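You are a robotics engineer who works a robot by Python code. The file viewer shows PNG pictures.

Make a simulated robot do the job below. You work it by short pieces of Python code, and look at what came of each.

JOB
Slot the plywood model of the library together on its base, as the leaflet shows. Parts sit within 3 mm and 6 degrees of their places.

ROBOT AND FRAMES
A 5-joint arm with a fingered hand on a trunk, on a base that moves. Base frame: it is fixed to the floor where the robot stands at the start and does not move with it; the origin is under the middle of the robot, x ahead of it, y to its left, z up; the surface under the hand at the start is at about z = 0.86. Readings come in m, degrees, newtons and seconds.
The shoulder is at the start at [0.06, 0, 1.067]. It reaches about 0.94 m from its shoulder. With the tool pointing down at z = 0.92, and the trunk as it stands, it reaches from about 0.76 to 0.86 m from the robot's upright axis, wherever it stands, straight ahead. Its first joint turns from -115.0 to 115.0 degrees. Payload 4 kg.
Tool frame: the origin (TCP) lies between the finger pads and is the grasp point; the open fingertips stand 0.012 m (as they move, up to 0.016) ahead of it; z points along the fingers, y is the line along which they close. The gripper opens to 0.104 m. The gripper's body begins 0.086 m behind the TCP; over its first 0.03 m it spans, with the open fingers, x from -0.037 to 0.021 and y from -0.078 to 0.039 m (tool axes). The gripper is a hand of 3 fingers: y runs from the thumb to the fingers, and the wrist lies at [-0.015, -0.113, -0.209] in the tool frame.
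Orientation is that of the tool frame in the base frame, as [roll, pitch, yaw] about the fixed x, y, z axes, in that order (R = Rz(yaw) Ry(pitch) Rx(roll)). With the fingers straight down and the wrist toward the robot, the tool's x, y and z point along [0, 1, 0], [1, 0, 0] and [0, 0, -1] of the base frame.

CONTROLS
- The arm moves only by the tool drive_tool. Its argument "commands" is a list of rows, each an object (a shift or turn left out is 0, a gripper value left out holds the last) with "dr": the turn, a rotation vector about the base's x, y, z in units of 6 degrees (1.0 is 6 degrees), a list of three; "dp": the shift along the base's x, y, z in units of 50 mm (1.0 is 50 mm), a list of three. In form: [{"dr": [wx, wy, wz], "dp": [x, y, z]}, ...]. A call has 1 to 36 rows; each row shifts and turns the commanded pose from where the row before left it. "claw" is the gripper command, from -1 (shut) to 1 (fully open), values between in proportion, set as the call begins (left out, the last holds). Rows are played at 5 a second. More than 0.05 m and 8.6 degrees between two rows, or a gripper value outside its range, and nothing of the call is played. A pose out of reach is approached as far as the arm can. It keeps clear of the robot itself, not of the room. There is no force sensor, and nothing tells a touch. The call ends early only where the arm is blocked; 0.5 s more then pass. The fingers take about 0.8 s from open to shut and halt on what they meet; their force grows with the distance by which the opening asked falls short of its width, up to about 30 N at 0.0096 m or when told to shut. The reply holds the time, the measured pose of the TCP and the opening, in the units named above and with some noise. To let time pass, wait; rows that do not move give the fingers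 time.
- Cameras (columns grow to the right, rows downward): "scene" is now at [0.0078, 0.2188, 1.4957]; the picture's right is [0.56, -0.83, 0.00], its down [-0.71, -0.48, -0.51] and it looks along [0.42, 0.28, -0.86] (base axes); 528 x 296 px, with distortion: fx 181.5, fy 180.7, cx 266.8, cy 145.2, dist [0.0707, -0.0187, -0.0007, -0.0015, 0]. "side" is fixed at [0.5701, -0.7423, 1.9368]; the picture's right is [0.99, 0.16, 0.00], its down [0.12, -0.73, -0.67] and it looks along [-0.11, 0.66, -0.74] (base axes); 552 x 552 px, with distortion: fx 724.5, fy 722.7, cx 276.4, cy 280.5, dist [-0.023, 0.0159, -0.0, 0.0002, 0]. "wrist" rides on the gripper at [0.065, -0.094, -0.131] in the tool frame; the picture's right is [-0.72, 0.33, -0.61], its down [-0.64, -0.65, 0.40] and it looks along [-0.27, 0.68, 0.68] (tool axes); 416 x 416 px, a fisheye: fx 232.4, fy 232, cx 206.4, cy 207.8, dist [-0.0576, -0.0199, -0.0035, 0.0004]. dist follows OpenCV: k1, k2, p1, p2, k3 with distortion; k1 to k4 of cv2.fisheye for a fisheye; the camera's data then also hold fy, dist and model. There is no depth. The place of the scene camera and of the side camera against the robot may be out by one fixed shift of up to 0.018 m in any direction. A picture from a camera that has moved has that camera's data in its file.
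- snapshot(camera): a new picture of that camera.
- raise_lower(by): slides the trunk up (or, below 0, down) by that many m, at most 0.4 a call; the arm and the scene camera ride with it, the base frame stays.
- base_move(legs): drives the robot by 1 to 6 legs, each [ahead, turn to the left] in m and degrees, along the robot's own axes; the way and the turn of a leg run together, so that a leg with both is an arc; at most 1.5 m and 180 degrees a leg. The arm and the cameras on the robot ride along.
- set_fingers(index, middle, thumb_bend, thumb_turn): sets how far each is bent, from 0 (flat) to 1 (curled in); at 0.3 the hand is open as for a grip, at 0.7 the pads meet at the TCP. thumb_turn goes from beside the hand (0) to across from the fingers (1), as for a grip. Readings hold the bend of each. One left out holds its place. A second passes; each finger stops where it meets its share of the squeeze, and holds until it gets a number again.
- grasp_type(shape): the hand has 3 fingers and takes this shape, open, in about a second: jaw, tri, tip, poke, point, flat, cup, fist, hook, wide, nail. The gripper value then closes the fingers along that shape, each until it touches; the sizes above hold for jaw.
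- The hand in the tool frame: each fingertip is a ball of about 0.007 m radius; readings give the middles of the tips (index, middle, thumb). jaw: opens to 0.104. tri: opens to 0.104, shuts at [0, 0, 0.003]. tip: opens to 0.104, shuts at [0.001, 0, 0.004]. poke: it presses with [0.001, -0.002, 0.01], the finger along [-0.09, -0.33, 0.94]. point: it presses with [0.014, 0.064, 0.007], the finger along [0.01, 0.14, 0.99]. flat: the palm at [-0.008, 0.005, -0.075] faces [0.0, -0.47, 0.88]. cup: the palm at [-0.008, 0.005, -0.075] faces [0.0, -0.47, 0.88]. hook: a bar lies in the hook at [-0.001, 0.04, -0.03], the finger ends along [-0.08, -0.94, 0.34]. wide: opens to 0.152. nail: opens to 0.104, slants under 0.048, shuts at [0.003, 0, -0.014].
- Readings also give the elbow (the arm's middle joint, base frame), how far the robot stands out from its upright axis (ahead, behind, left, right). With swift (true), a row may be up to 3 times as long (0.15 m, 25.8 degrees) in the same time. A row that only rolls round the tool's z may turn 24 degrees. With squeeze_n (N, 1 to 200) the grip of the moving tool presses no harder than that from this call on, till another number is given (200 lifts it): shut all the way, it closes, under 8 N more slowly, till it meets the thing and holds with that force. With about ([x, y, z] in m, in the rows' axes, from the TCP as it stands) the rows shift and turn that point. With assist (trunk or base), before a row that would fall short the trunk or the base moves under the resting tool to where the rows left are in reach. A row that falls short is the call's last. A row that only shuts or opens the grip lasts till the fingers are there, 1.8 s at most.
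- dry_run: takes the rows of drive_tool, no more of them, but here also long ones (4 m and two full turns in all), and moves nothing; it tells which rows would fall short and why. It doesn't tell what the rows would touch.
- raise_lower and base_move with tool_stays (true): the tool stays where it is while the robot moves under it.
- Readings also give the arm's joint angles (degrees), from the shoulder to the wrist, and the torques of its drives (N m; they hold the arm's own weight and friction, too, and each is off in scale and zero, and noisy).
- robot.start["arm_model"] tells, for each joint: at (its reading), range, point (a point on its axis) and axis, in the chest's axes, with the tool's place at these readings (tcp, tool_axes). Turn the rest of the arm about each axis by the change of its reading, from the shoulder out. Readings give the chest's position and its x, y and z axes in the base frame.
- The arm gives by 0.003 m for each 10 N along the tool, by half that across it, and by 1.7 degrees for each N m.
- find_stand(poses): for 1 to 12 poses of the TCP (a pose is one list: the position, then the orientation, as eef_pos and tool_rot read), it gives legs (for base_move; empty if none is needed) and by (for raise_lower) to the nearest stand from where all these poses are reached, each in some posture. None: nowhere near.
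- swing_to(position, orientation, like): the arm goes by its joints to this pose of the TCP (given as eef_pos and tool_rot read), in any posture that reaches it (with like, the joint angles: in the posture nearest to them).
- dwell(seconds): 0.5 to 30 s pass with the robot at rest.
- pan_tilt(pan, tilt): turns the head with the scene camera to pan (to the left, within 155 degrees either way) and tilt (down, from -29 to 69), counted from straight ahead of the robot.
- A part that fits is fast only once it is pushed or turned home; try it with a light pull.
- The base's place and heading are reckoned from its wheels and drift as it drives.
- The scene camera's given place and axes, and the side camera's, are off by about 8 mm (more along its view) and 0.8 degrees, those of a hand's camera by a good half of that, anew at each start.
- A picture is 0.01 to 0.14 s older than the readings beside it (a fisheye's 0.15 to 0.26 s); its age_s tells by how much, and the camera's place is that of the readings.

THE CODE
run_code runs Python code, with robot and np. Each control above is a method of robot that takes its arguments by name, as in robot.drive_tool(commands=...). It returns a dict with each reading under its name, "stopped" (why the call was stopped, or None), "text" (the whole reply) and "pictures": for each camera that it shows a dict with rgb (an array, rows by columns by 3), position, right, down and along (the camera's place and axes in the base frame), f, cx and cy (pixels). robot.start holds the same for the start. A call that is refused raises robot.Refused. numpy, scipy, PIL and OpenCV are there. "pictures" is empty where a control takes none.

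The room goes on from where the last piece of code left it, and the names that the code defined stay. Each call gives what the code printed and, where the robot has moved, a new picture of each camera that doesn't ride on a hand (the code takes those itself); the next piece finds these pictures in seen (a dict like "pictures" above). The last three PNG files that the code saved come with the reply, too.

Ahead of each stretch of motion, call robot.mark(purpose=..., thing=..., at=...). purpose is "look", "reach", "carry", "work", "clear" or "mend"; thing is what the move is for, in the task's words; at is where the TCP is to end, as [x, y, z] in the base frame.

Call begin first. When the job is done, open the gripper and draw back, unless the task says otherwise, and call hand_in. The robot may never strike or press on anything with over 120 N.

Request:
begin()

```text
The code runs in /workdir/runs/start0.
time: 0.0
eef_pos: [0.5634, 0.0214, 1.0196]
tool_rot: [-180.0, -0.2, 90.2]
opening: 0.1034
shape: jaw
bend: [0.3, 0.3, 0.3, 0.97]
fingertips: [[0.0062, 0.058, 0.0018], [-0.0118, 0.0587, 0.0039], [0.0001, -0.0586, 0.0023]]
joint angles: [-0.6, 6.8, 0.0, 117.8, 0.0, 18.4, 0.5]
joint torques: [0.14, -14.33, -0.03, -8.33, -0.1, -0.59, 0.08]
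elbow: [0.1396, 0.0014, 1.3993]
trunk travel left (down, up): [-0.58, 0.41]
robot x, y, heading: [-0.0021, 0.0005, 0.1]
stands out: [0.64, 0.286, 0.326, 0.326]
chest position: [0.0011, 0.0007, 1.0667]
chest axes: [[1.0, 0.0, 0.0], [0.0, 1.0, -0.0001], [0.0, 0.0001, 1.0]]
head pan, tilt: [34.1, 59.5]
at 0 s; pictures: scene, side
```

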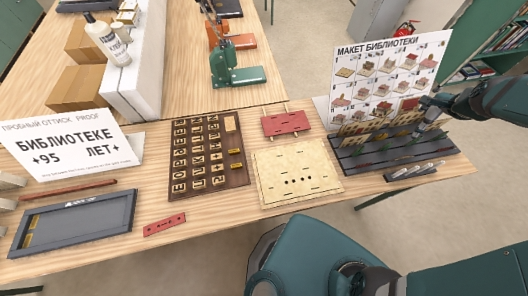

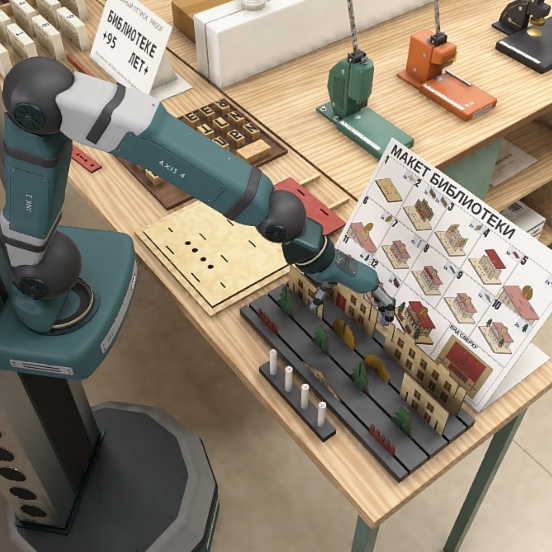

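```python
from PIL import Image
import cv2, json
print({k:(v if k!='pictures' else None) for k,v in robot.start.items() if k!='text'})
def save(img,name,s=1,crop=None):
    a=img
    if crop: a=a[crop[1]:crop[3],crop[0]:crop[2]]
    a=cv2.resize(a,None,fx=s,fy=s,interpolation=cv2.INTER_CUBIC)
    Image.fromarray(a).save(name)
P0={}
for c in ['scene','side','wrist']:
    r=robot.snapshot(camera=c)
    P0[c]=r['pictures'][c]
    print(c,{k:v for k,v in P0[c].items() if k!='rgb'})
save(P0['side']['rgb'],'side.png',4,(300,120,552,420))
save(P0['scene']['rgb'],'scene.png',5,(230,20,490,220))
save(P0['wrist']['rgb'],'wrist.png',2.5)
```

```text
{'stopped': None, 'time': 0.0, 'eef_pos': [0.5634, 0.0214, 1.0196], 'tool_rot': [-180.0, -0.2, 90.2], 'opening': 0.1034, 'shape': 'jaw', 'bend': [0.3, 0.3, 0.3, 0.97], 'fingertips': [[0.0062, 0.058, 0.0018], [-0.0118, 0.0587, 0.0039], [0.0001, -0.0586, 0.0023]], 'joint angles': [-0.6, 6.8, 0.0, 117.8, 0.0, 18.4, 0.5], 'joint torques': [0.14, -14.33, -0.03, -8.33, -0.1, -0.59, 0.08], 'elbow': [0.1396, 0.0014, 1.3993], 'trunk travel left (down, up)': [-0.58, 0.41], 'robot x, y, heading': [-0.0021, 0.0005, 0.1], 'stands out': [0.64, 0.286, 0.326, 0.326], 'chest position': [0.0011, 0.0007, 1.0667], 'chest axes': [[1.0, 0.0, 0.0], [0.0, 1.0, -0.0001], [0.0, 0.0001, 1.0]], 'head pan, tilt': [34.1, 59.5], 'pictures': None, 'arm_model': {'at': [-0.6, 6.82, 0.0, 117.78, 0.0, 18.41, 0.49], 'range': [[-112.0, 112.0], [-18.0, 155.0], [0.0, 0.0], [2.0, 147.0], [0.0, 0.0], [-115.0, 115.0], [-172.0, 172.0]], 'point': [[0.06, -0.0001, -0.0999], [0.06, -0.0001, 0.0001], [0.0721, 0.0, 0.1012], [0.1374, 0.0007, 0.3326], [0.252, 0.0019, 0.2989], [0.4505, 0.004, 0.162], [0.4926, 0.0044, 0.1061]], 'axis': [[0.0, 0.0001, -1.0], [-0.0104, 0.9999, 0.0001], [0.0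, 0.0, 0.0], [-0.0104, 0.9999, 0.0001], [0.0, 0.0, 0.0], [-0.0104, 0.9999, 0.0001], [0.6017, 0.0063, -0.7987]], 'slides': [False, False, False, False, False, False, False], 'tcp': [0.5639, 0.0206, -0.0472], 'tool_axes': [[-0.0036, 1.0, 0.0052], [1.0, 0.0036, -0.0001], [-0.0001, 0.0052, -1.0]]}}
scene {'position': array([0.0078, 0.2188, 1.4957]), 'right': array([ 5.601e-01, -8.284e-01,  1.000e-04]), 'down': array([-0.7135, -0.4824, -0.5082]), 'along': array([ 0.4211,  0.2846, -0.8612]), 'f': 181.5, 'cx': 266.8, 'cy': 145.2, 'fy': 180.7, 'dist': array([ 0.0707, -0.0187, -0.0007, -0.0015,  0.    ]), 'model': 'radial', 'age_s': 0.028}
side {'position': array([ 0.5701, -0.7423,  1.9368]), 'right': array([0.9864, 0.1644, 0.    ]), 'down': array([ 0.1221, -0.7322, -0.67  ]), 'along': array([-0.1102,  0.6609, -0.7423]), 'f': 724.5, 'cx': 276.4, 'cy': 280.5, 'fy': 722.7, 'dist': array([-0.023 ,  0.0159, -0.    ,  0.0002,  0.    ]), 'model': 'radial', 'age_s': 0.095}
wrist {'position': array([0.471 , 0.0844, 1.1489]), 'right': array([ 0.3305, -0.7202,  0.6099]), 'down': array([-0.6504, -0.6421, -0.4058]), 'along': array([ 0.684 , -0.2625, -0.6807]), 'f': 232.4, 'cx': 206.4, 'cy': 207.8, 'fy': 232.0, 'dist': array([-0.0576, -0.0199, -0.0035,  0.0004]), 'model': 'fisheye', 'age_s': 0.174}
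at 0 s; pictures: side.png, scene.png, wrist.png
```

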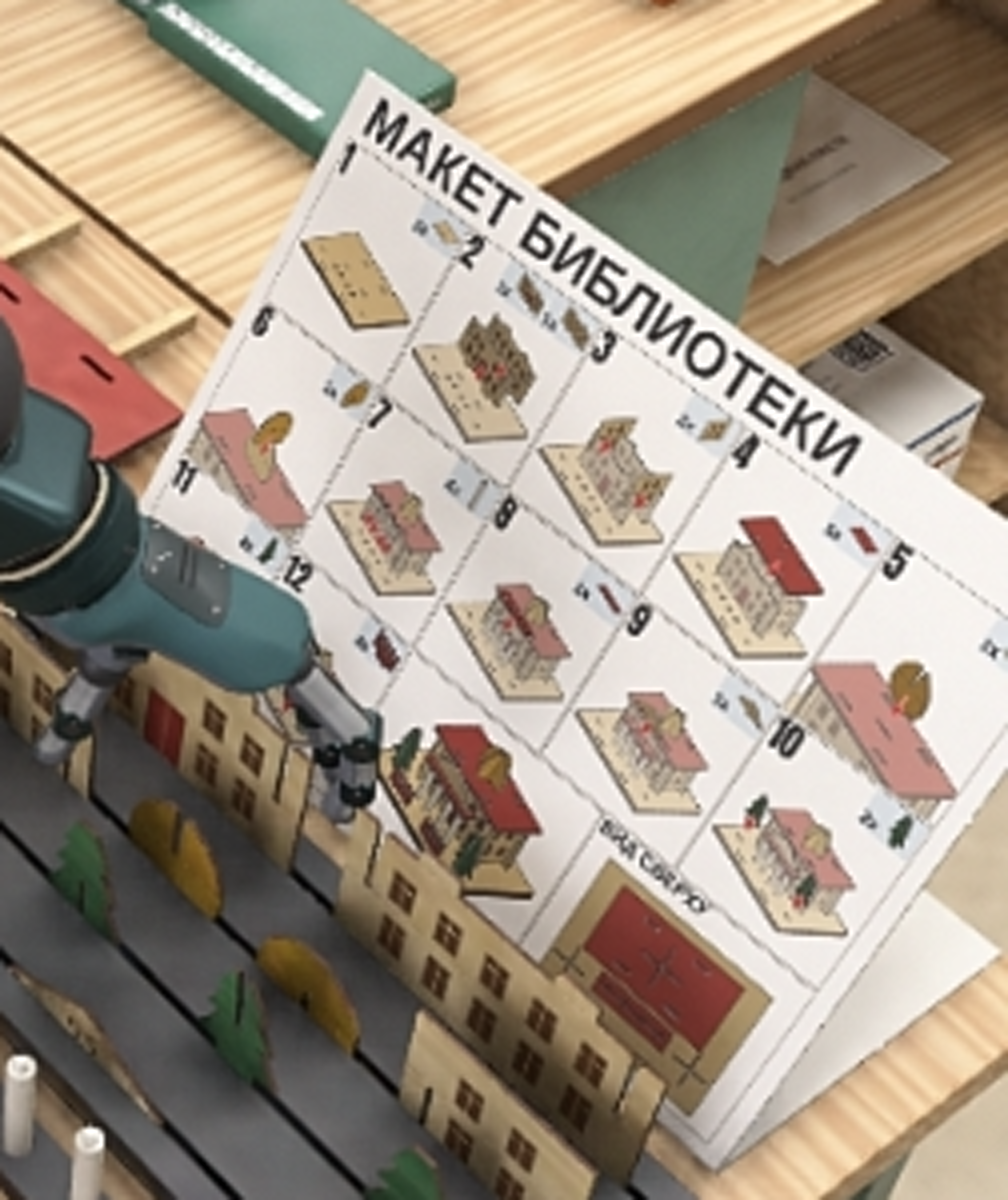

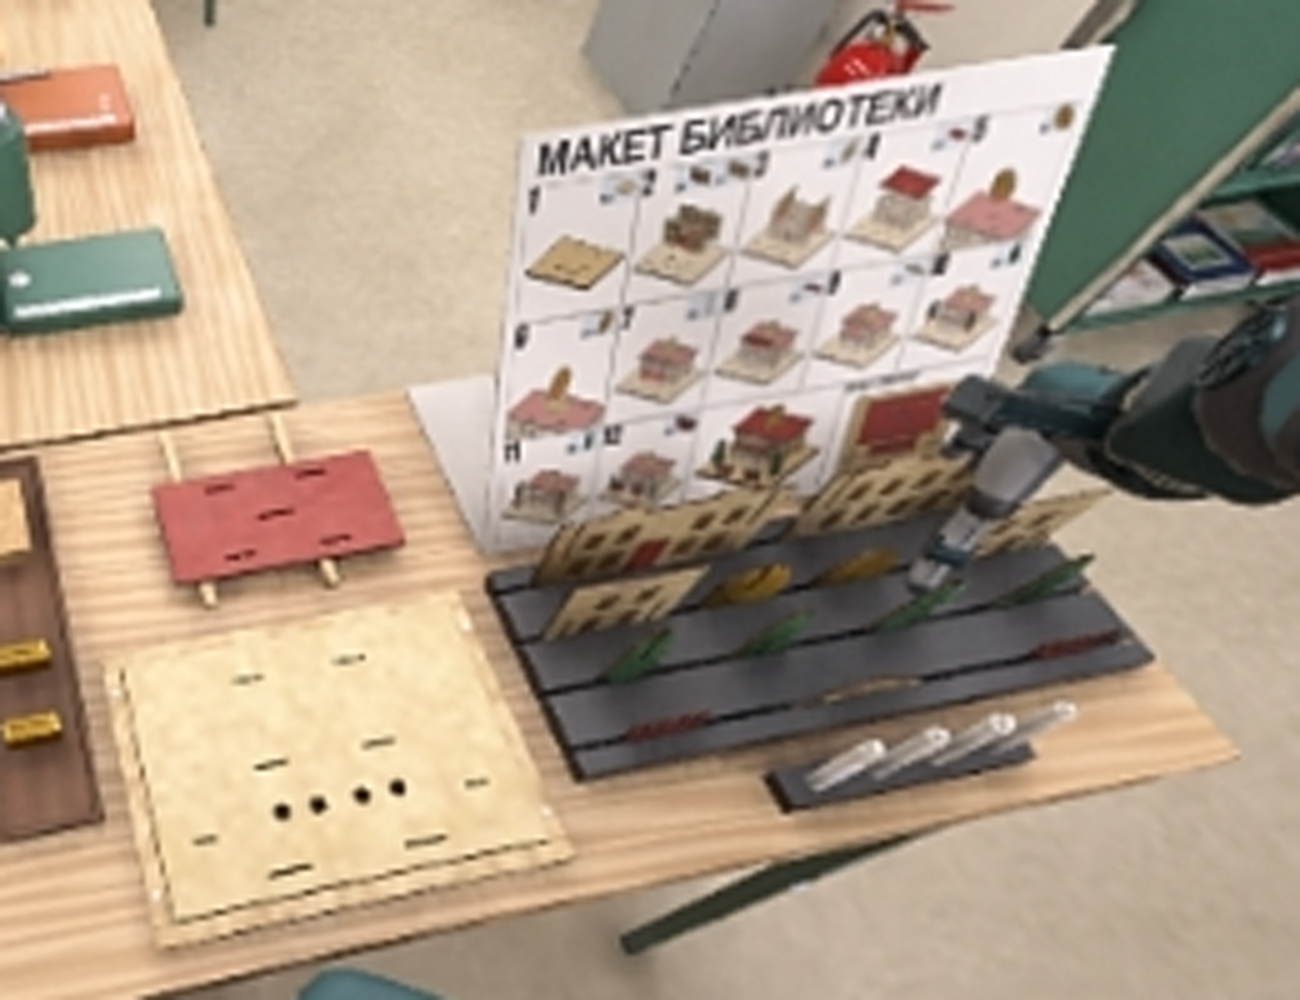

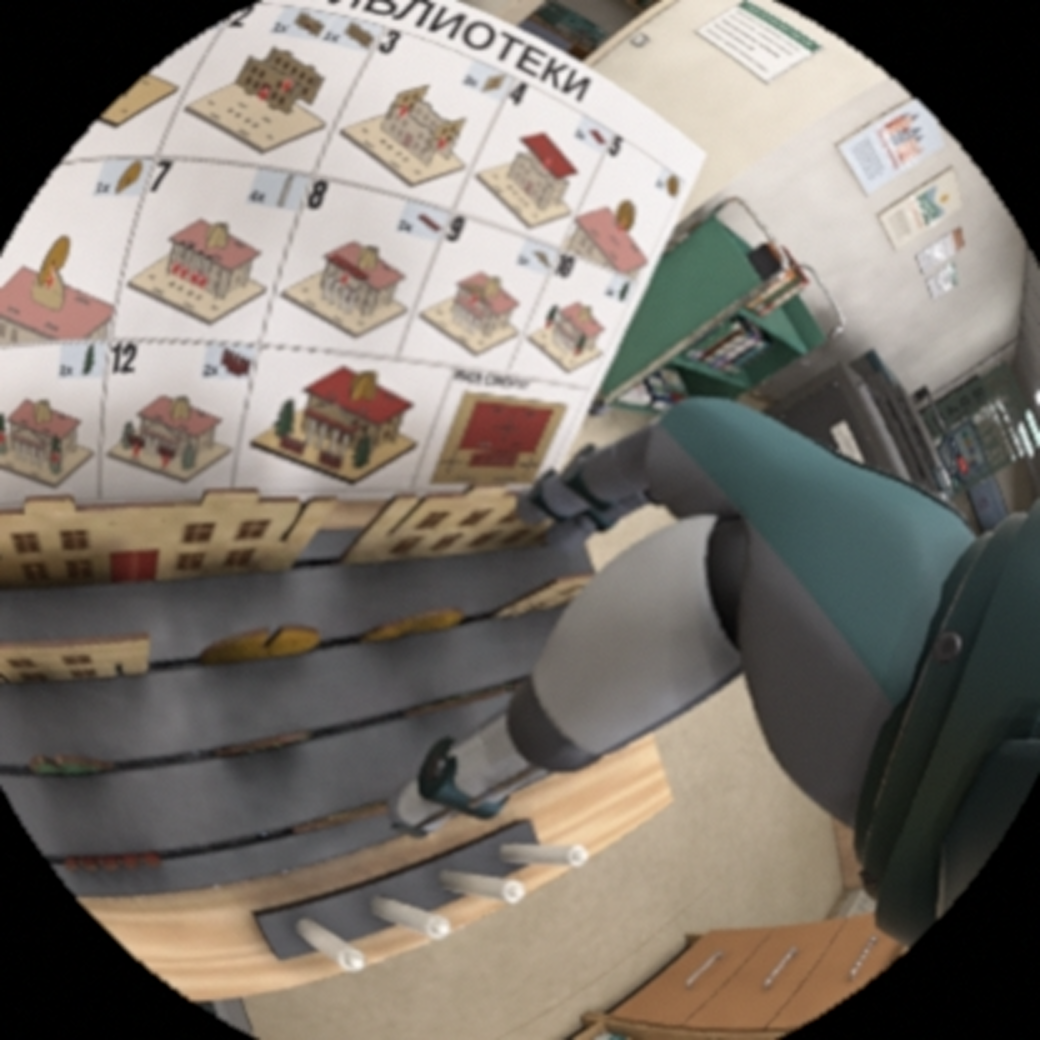

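```python
import time
from scipy.spatial.transform import Rotation as Rot
from scipy.optimize import least_squares
def camR(c):
    R=np.array([c['right'],c['down'],c['along']],float)
    u,s,vt=np.linalg.svd(R); return u@vt
def proj(c,P):
    P=np.asarray(P,float); sh=P.shape[:-1]; P=P.reshape(-1,3)
    X=(P-np.asarray(c['position']))@camR(c).T
    d=c['dist']
    if c['model']=='fisheye':
        r=np.hypot(X[:,0],X[:,1])+1e-12; th=np.arctan2(r,X[:,2]); t2=th*th
        td=th*(1+d[0]*t2+d[1]*t2**2+d[2]*t2**3+d[3]*t2**4)
        x=X[:,0]/r*td; y=X[:,1]/r*td
        bad=th>1.35
    else:
        z=np.maximum(X[:,2],1e-6); a=X[:,0]/z; b=X[:,1]/z; r2=a*a+b*b
        k=1+d[0]*r2+d[1]*r2**2+d[4]*r2**3
        x=a*k+2*d[2]*a*b+d[3]*(r2+2*a*a); y=b*k+d[2]*(r2+2*b*b)+2*d[3]*a*b
        bad=(X[:,2]<0.01)|(r2>3.6)
    uv=np.stack([c['f']*x+c['cx'],c['fy']*y+c['cy']],-1)
    uv[bad]=-1000
    return uv.reshape(sh+(2,))
def ray(c,uv):
    uv=np.asarray(uv,float).reshape(-1,2); d=c['dist']
    x=(uv[:,0]-c['cx'])/c['f']; y=(uv[:,1]-c['cy'])/c['fy']
    if c['model']=='fisheye':
        td=np.hypot(x,y)+1e-12; th=td.copy()
        for i in range(30):
            t2=th*th; th=td/(1+d[0]*t2+d[1]*t2**2+d[2]*t2**3+d[3]*t2**4)
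        X=np.stack([x/td*np.sin(th),y/td*np.sin(th),np.cos(th)],-1)
    else:
        a=x.copy(); b=y.copy()
        for i in range(50):
            r2=a*a+b*b; k=1+d[0]*r2+d[1]*r2**2+d[4]*r2**3
            a,b=(x-2*d[2]*a*b-d[3]*(r2+2*a*a))/k,(y-d[2]*(r2+2*b*b)-2*d[3]*a*b)/k
        X=np.stack([a,b,np.ones_like(a)],-1); X/=np.linalg.norm(X,axis=1)[:,None]
    return X@camR(c)
def onz(c,uv,z):
    d=ray(c,uv); p=np.asarray(c['position']); return p+d*((z-p[2])/d[:,2])[:,None]
def onplane(c,uv,p0,n):
    d=ray(c,uv); p=np.asarray(c['position']); n=np.asarray(n,float); return p+d*(((np.asarray(p0)-p)@n)/(d@n))[:,None]
def tri(obs):
    A=np.zeros((3,3)); b=np.zeros(3); L=[]
    for c,uv in obs:
        d=ray(c,uv)[0]; M=np.eye(3)-np.outer(d,d); A+=M; b+=M@np.asarray(c['position']); L.append((M,np.asarray(c['position'])))
    p=np.linalg.solve(A,b); return p,[float(np.linalg.norm(M@(p-q))) for M,q in L]
def rect(c,o,ex,ey,w,h,res):
    # picture of plane: o top-left, ex right, ey down
    nx=int(round(w/res)); ny=int(round(h/res))
    X,Y=np.meshgrid(np.arange(nx)*res,np.arange(ny)*res)
    P=np.asarray(o)+X[...,None]*np.asarray(ex)+Y[...,None]*np.asarray(ey)
    uv=proj(c,P).astype(np.float32)
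    return cv2.remap(c['rgb'],uv[...,0],uv[...,1],cv2.INTER_CUBIC)
def snap(cam,n=1):
    cs=[robot.snapshot(camera=cam) for i in range(n)]
    c=dict(cs[0]['pictures'][cam])
    c['rgb']=np.clip(np.mean([x['pictures'][cam]['rgb'].astype(float) for x in cs],0)+.5,0,255).astype(np.uint8)
    for k in ['position','right','down','along']:
        c[k]=np.mean([x['pictures'][cam][k] for x in cs],0)
    c['replies']=[{k:v for k,v in x.items() if k not in('pictures',)} for x in cs]
    return c
t=time.time()
A0={c:snap(c,6) for c in ['scene','side','wrist']}
print(time.time()-t)
print(A0['wrist']['replies'][0]['text'])
for c in ['scene','side']:
    Image.fromarray(rect(A0[c],[1.0,0.9,0.85],[0,-1,0],[-1,0,0],1.3,1.0,0.001)).save(c+'_top.png')
```

```text
9.926185607910156
taken
at 0 s; pictures: scene_top.png, side_top.png
```

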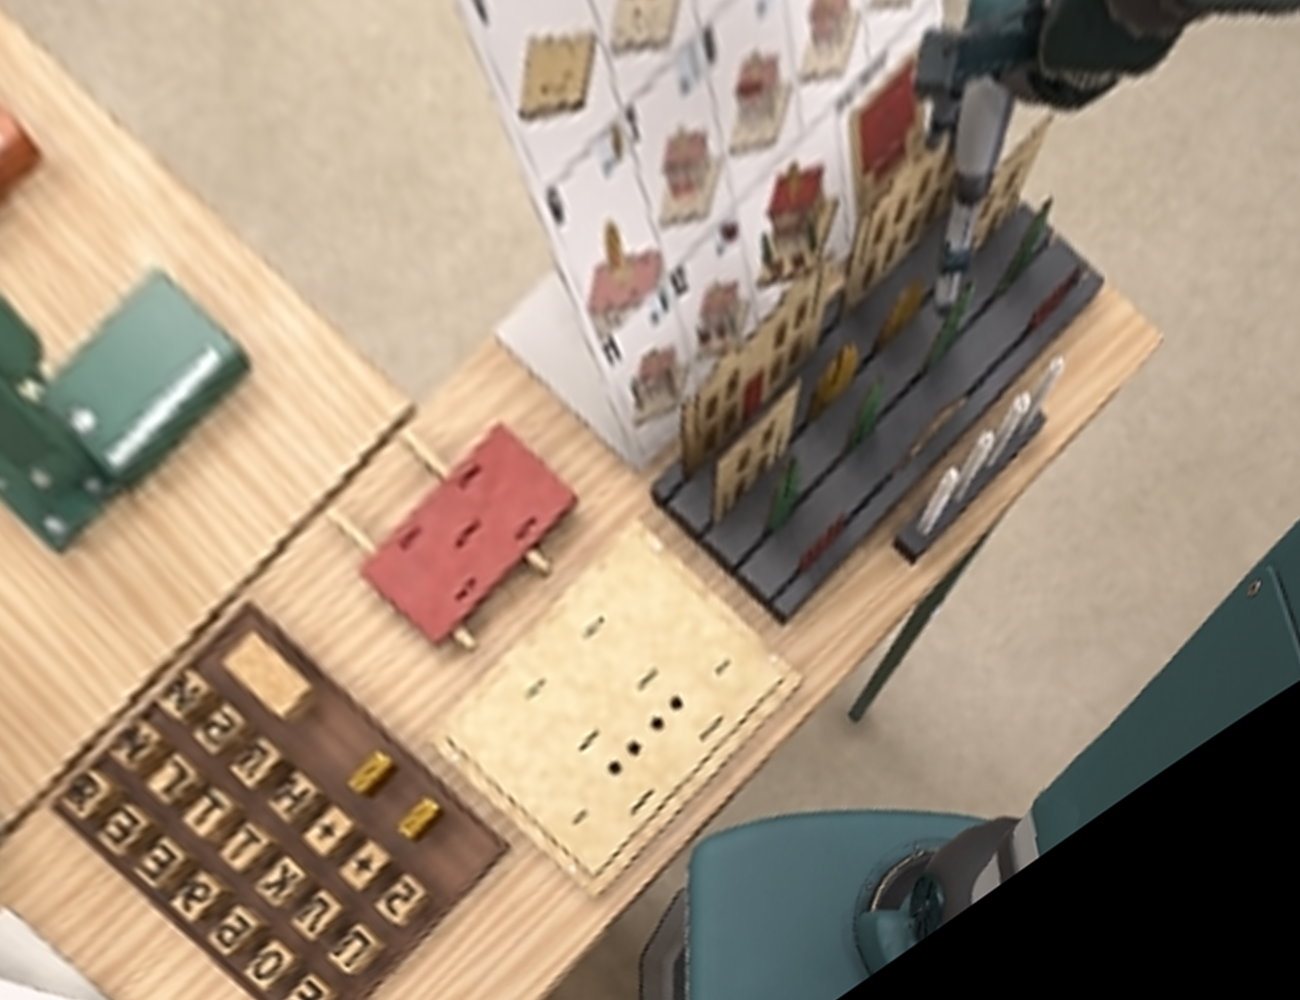

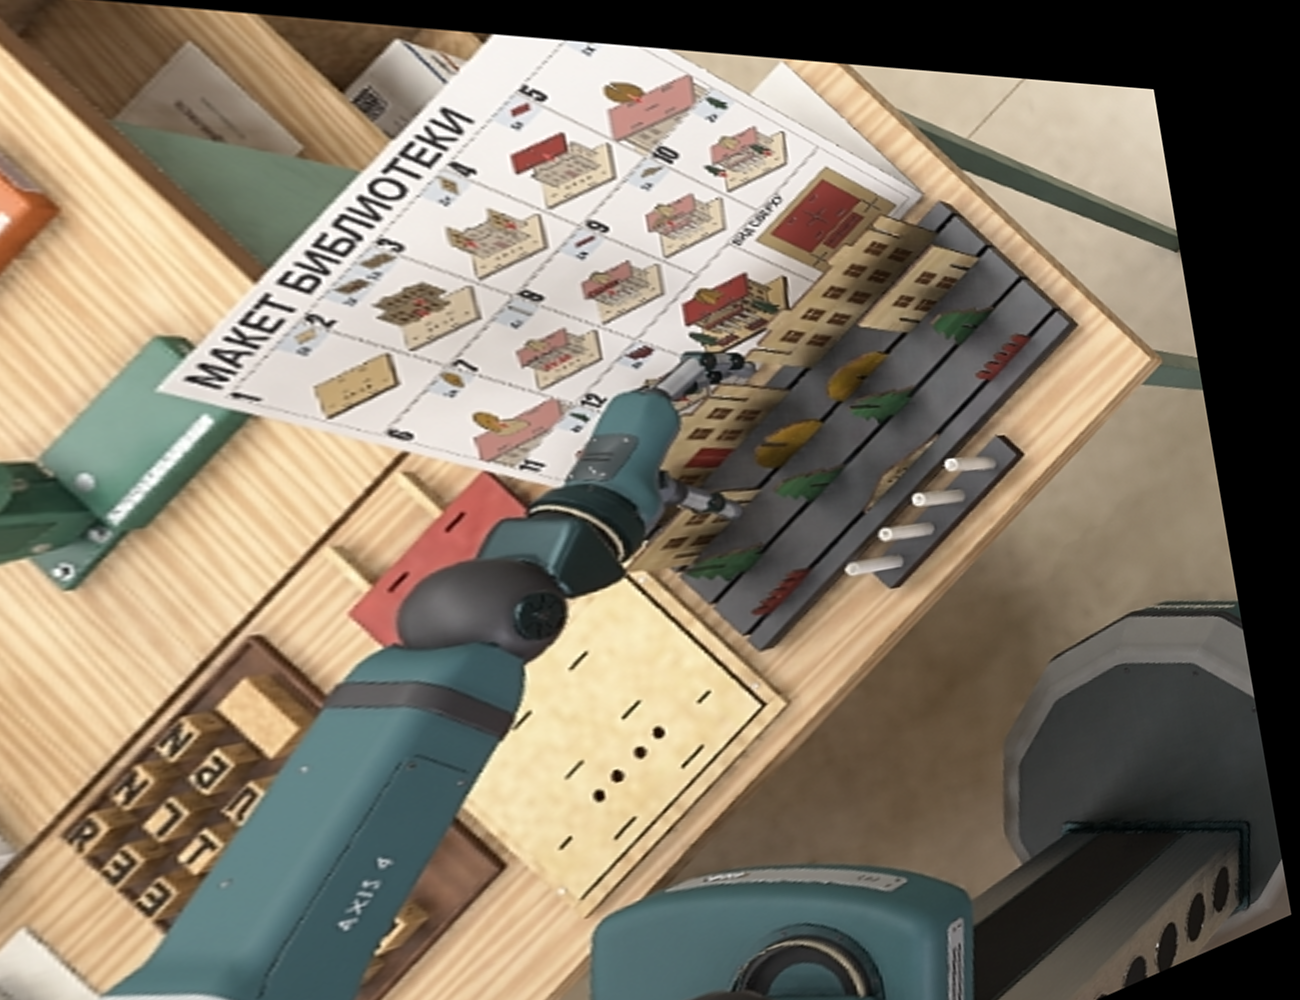

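```python
def zoom(c,name,crop,s,pts=None,grid=10,lines=None,gamma=1.0):
    img=c['rgb'] if isinstance(c,dict) else c
    x0,y0,x1,y1=crop
    M=np.array([[1/s,0,x0],[0,1/s,y0]],float)
    a=cv2.warpAffine(img,M,(int((x1-x0)*s),int((y1-y0)*s)),flags=cv2.INTER_LANCZOS4|cv2.WARP_INVERSE_MAP)
    if gamma!=1: a=(255*(a/255.)**gamma).astype(np.uint8)
    a=np.ascontiguousarray(a)
    if grid:
        for x in range(int(np.ceil(x0/grid))*grid,int(x1),grid):
            X=int((x-x0)*s); cv2.line(a,(X,0),(X,8),(0,0,255),1); cv2.putText(a,str(x),(X-10,20),0,0.35,(0,0,255),1)
        for y in range(int(np.ceil(y0/grid))*grid,int(y1),grid):
            Y=int((y-y0)*s); cv2.line(a,(0,Y),(8,Y),(0,0,255),1); cv2.putText(a,str(y),(10,Y+4),0,0.35,(0,0,255),1)
    if pts is not None:
        for p in np.asarray(pts).reshape(-1,2):
            cv2.drawMarker(a,(int(round((p[0]-x0)*s)),int(round((p[1]-y0)*s))),(0,255,255),cv2.MARKER_CROSS,9,1)
    if lines is not None:
        for L in lines:
            col=(0,255,255)
            if isinstance(L,tuple): L,col=L
            L=np.asarray(L)
            if (L<-900).any(): continue
            q=np.round((L-[x0,y0])*s*16).astype(np.int32)
            cv2.polylines(a,[q],False,col,1,cv2.LINE_AA,4)
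    if name: Image.fromarray(a).save(name)
    return a
zoom(A0['side'],'a.png',(230,260,490,490),5,gamma=0.8)
zoom(A0['side'],'b.png',(120,160,360,330),5)
zoom(A0['wrist'],'c.png',(0,170,260,400),5,gamma=0.8)
```

```text
at 0 s; pictures: a.png, b.png, c.png
```

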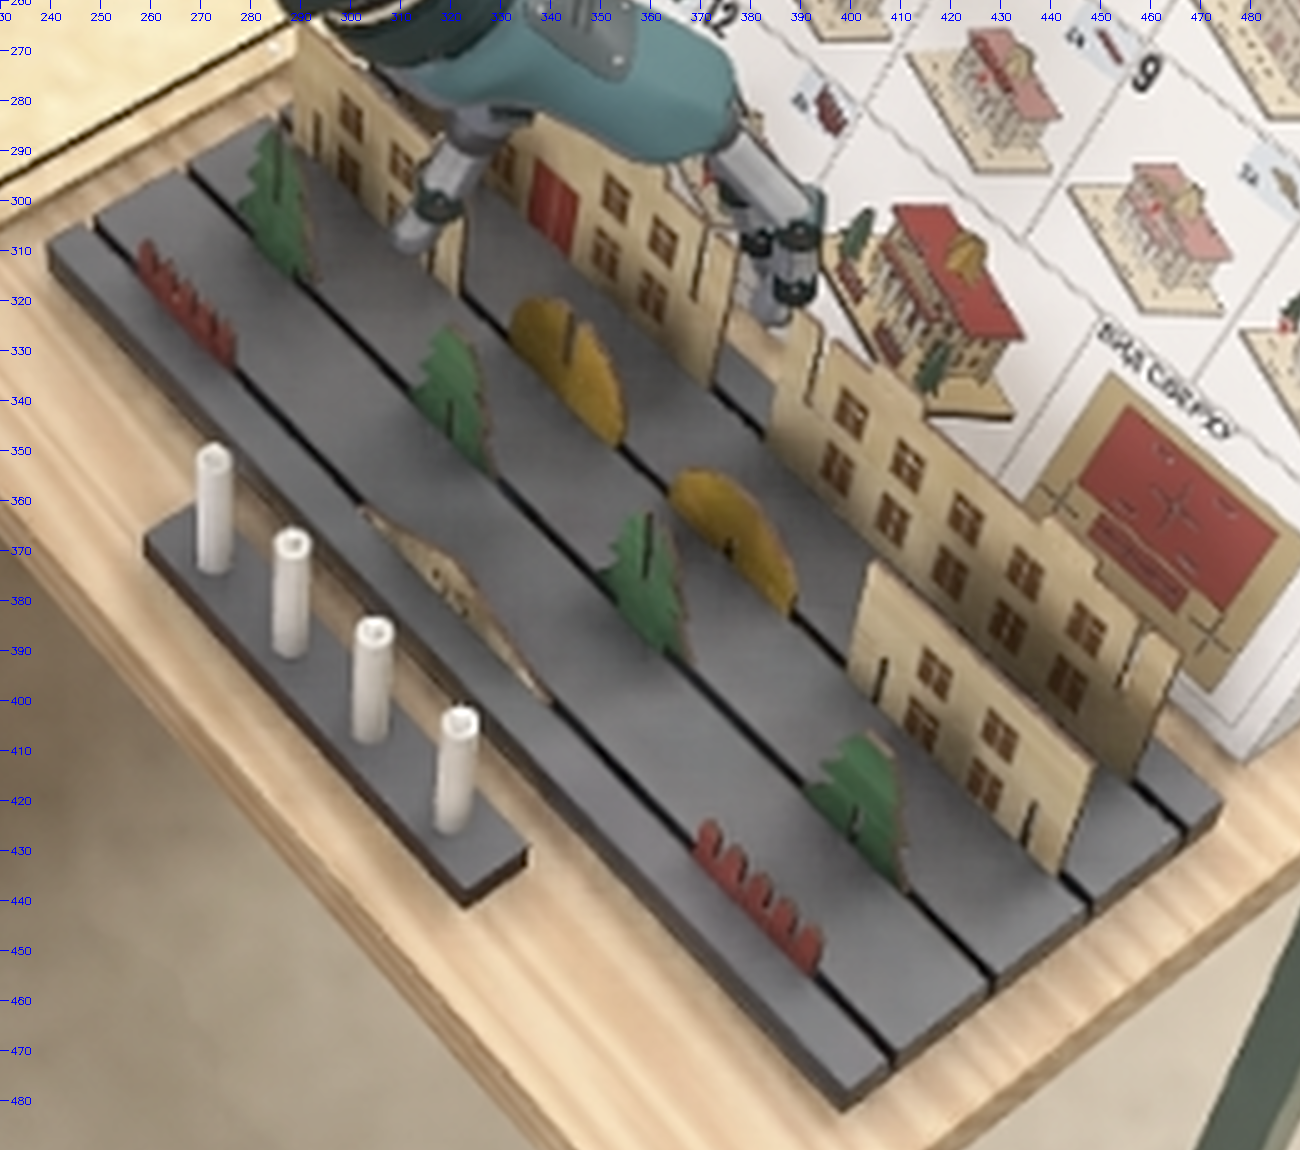

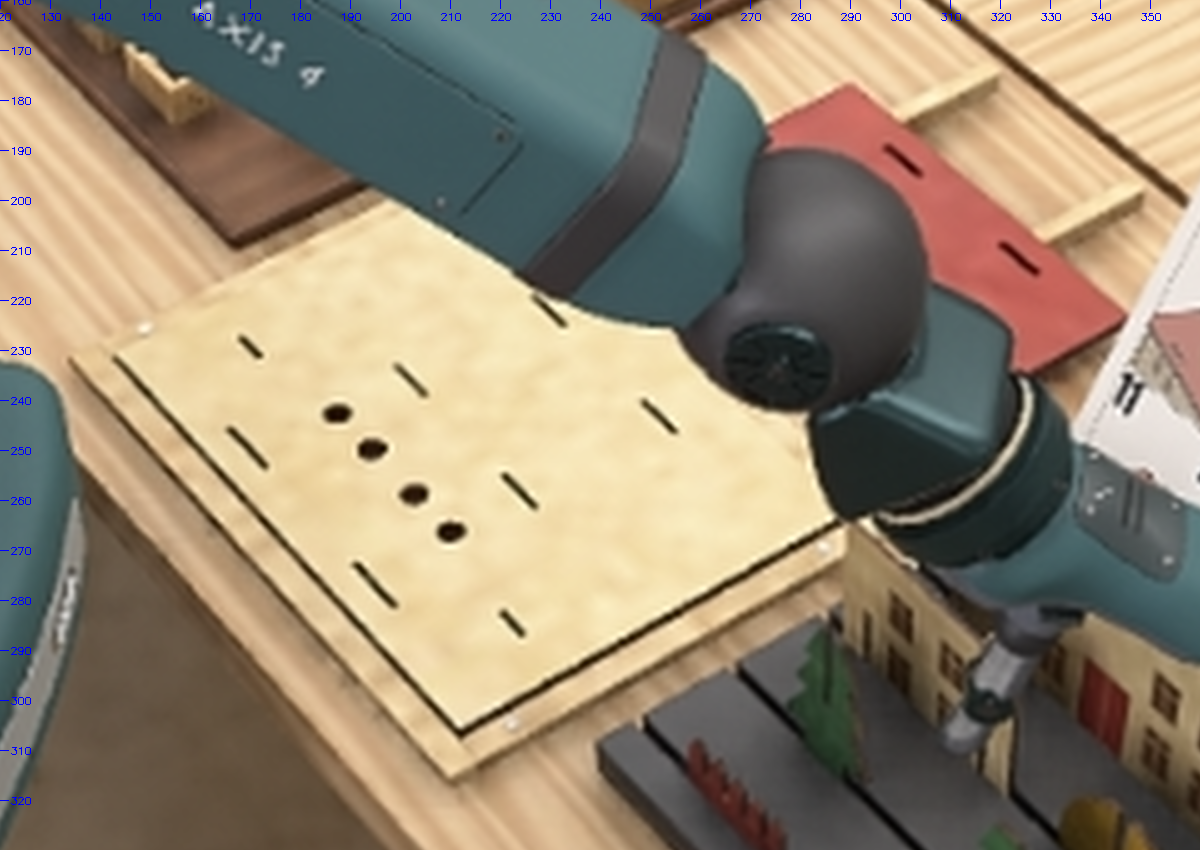

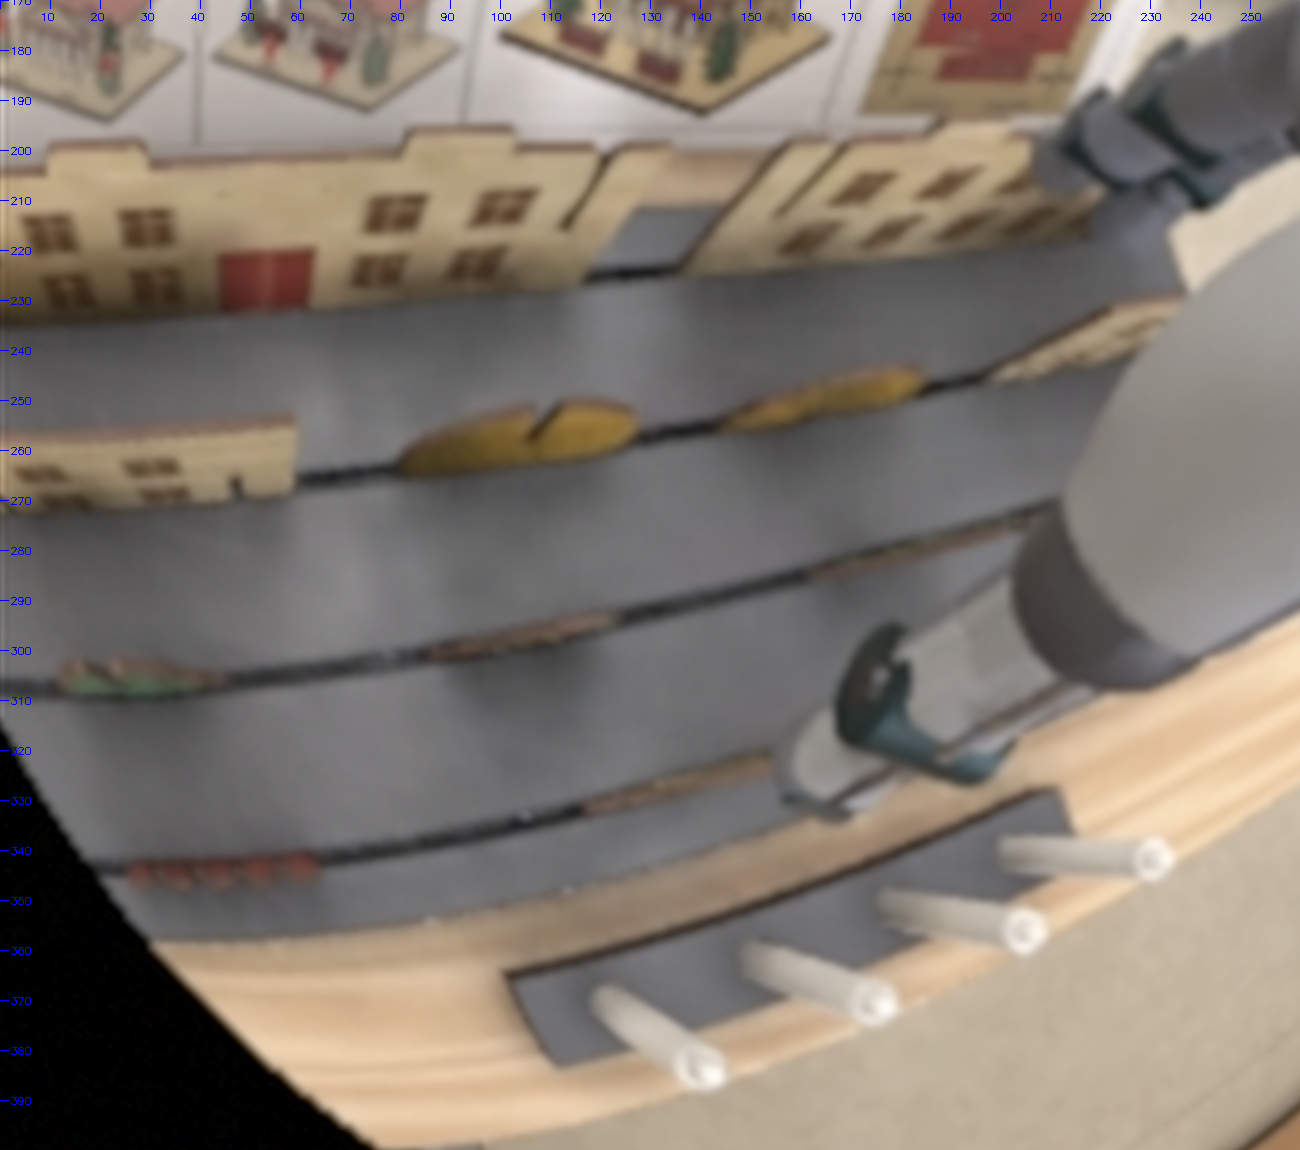

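```python
zoom(A0['scene'],'a.png',(240,90,480,220),5.5,gamma=0.85)
zoom(A0['wrist'],'b.png',(0,0,160,200),7,grid=0)
zoom(A0['wrist'],'c.png',(90,30,280,200),7,grid=0)
```

```text
at 0 s; pictures: a.png, b.png, c.png
```

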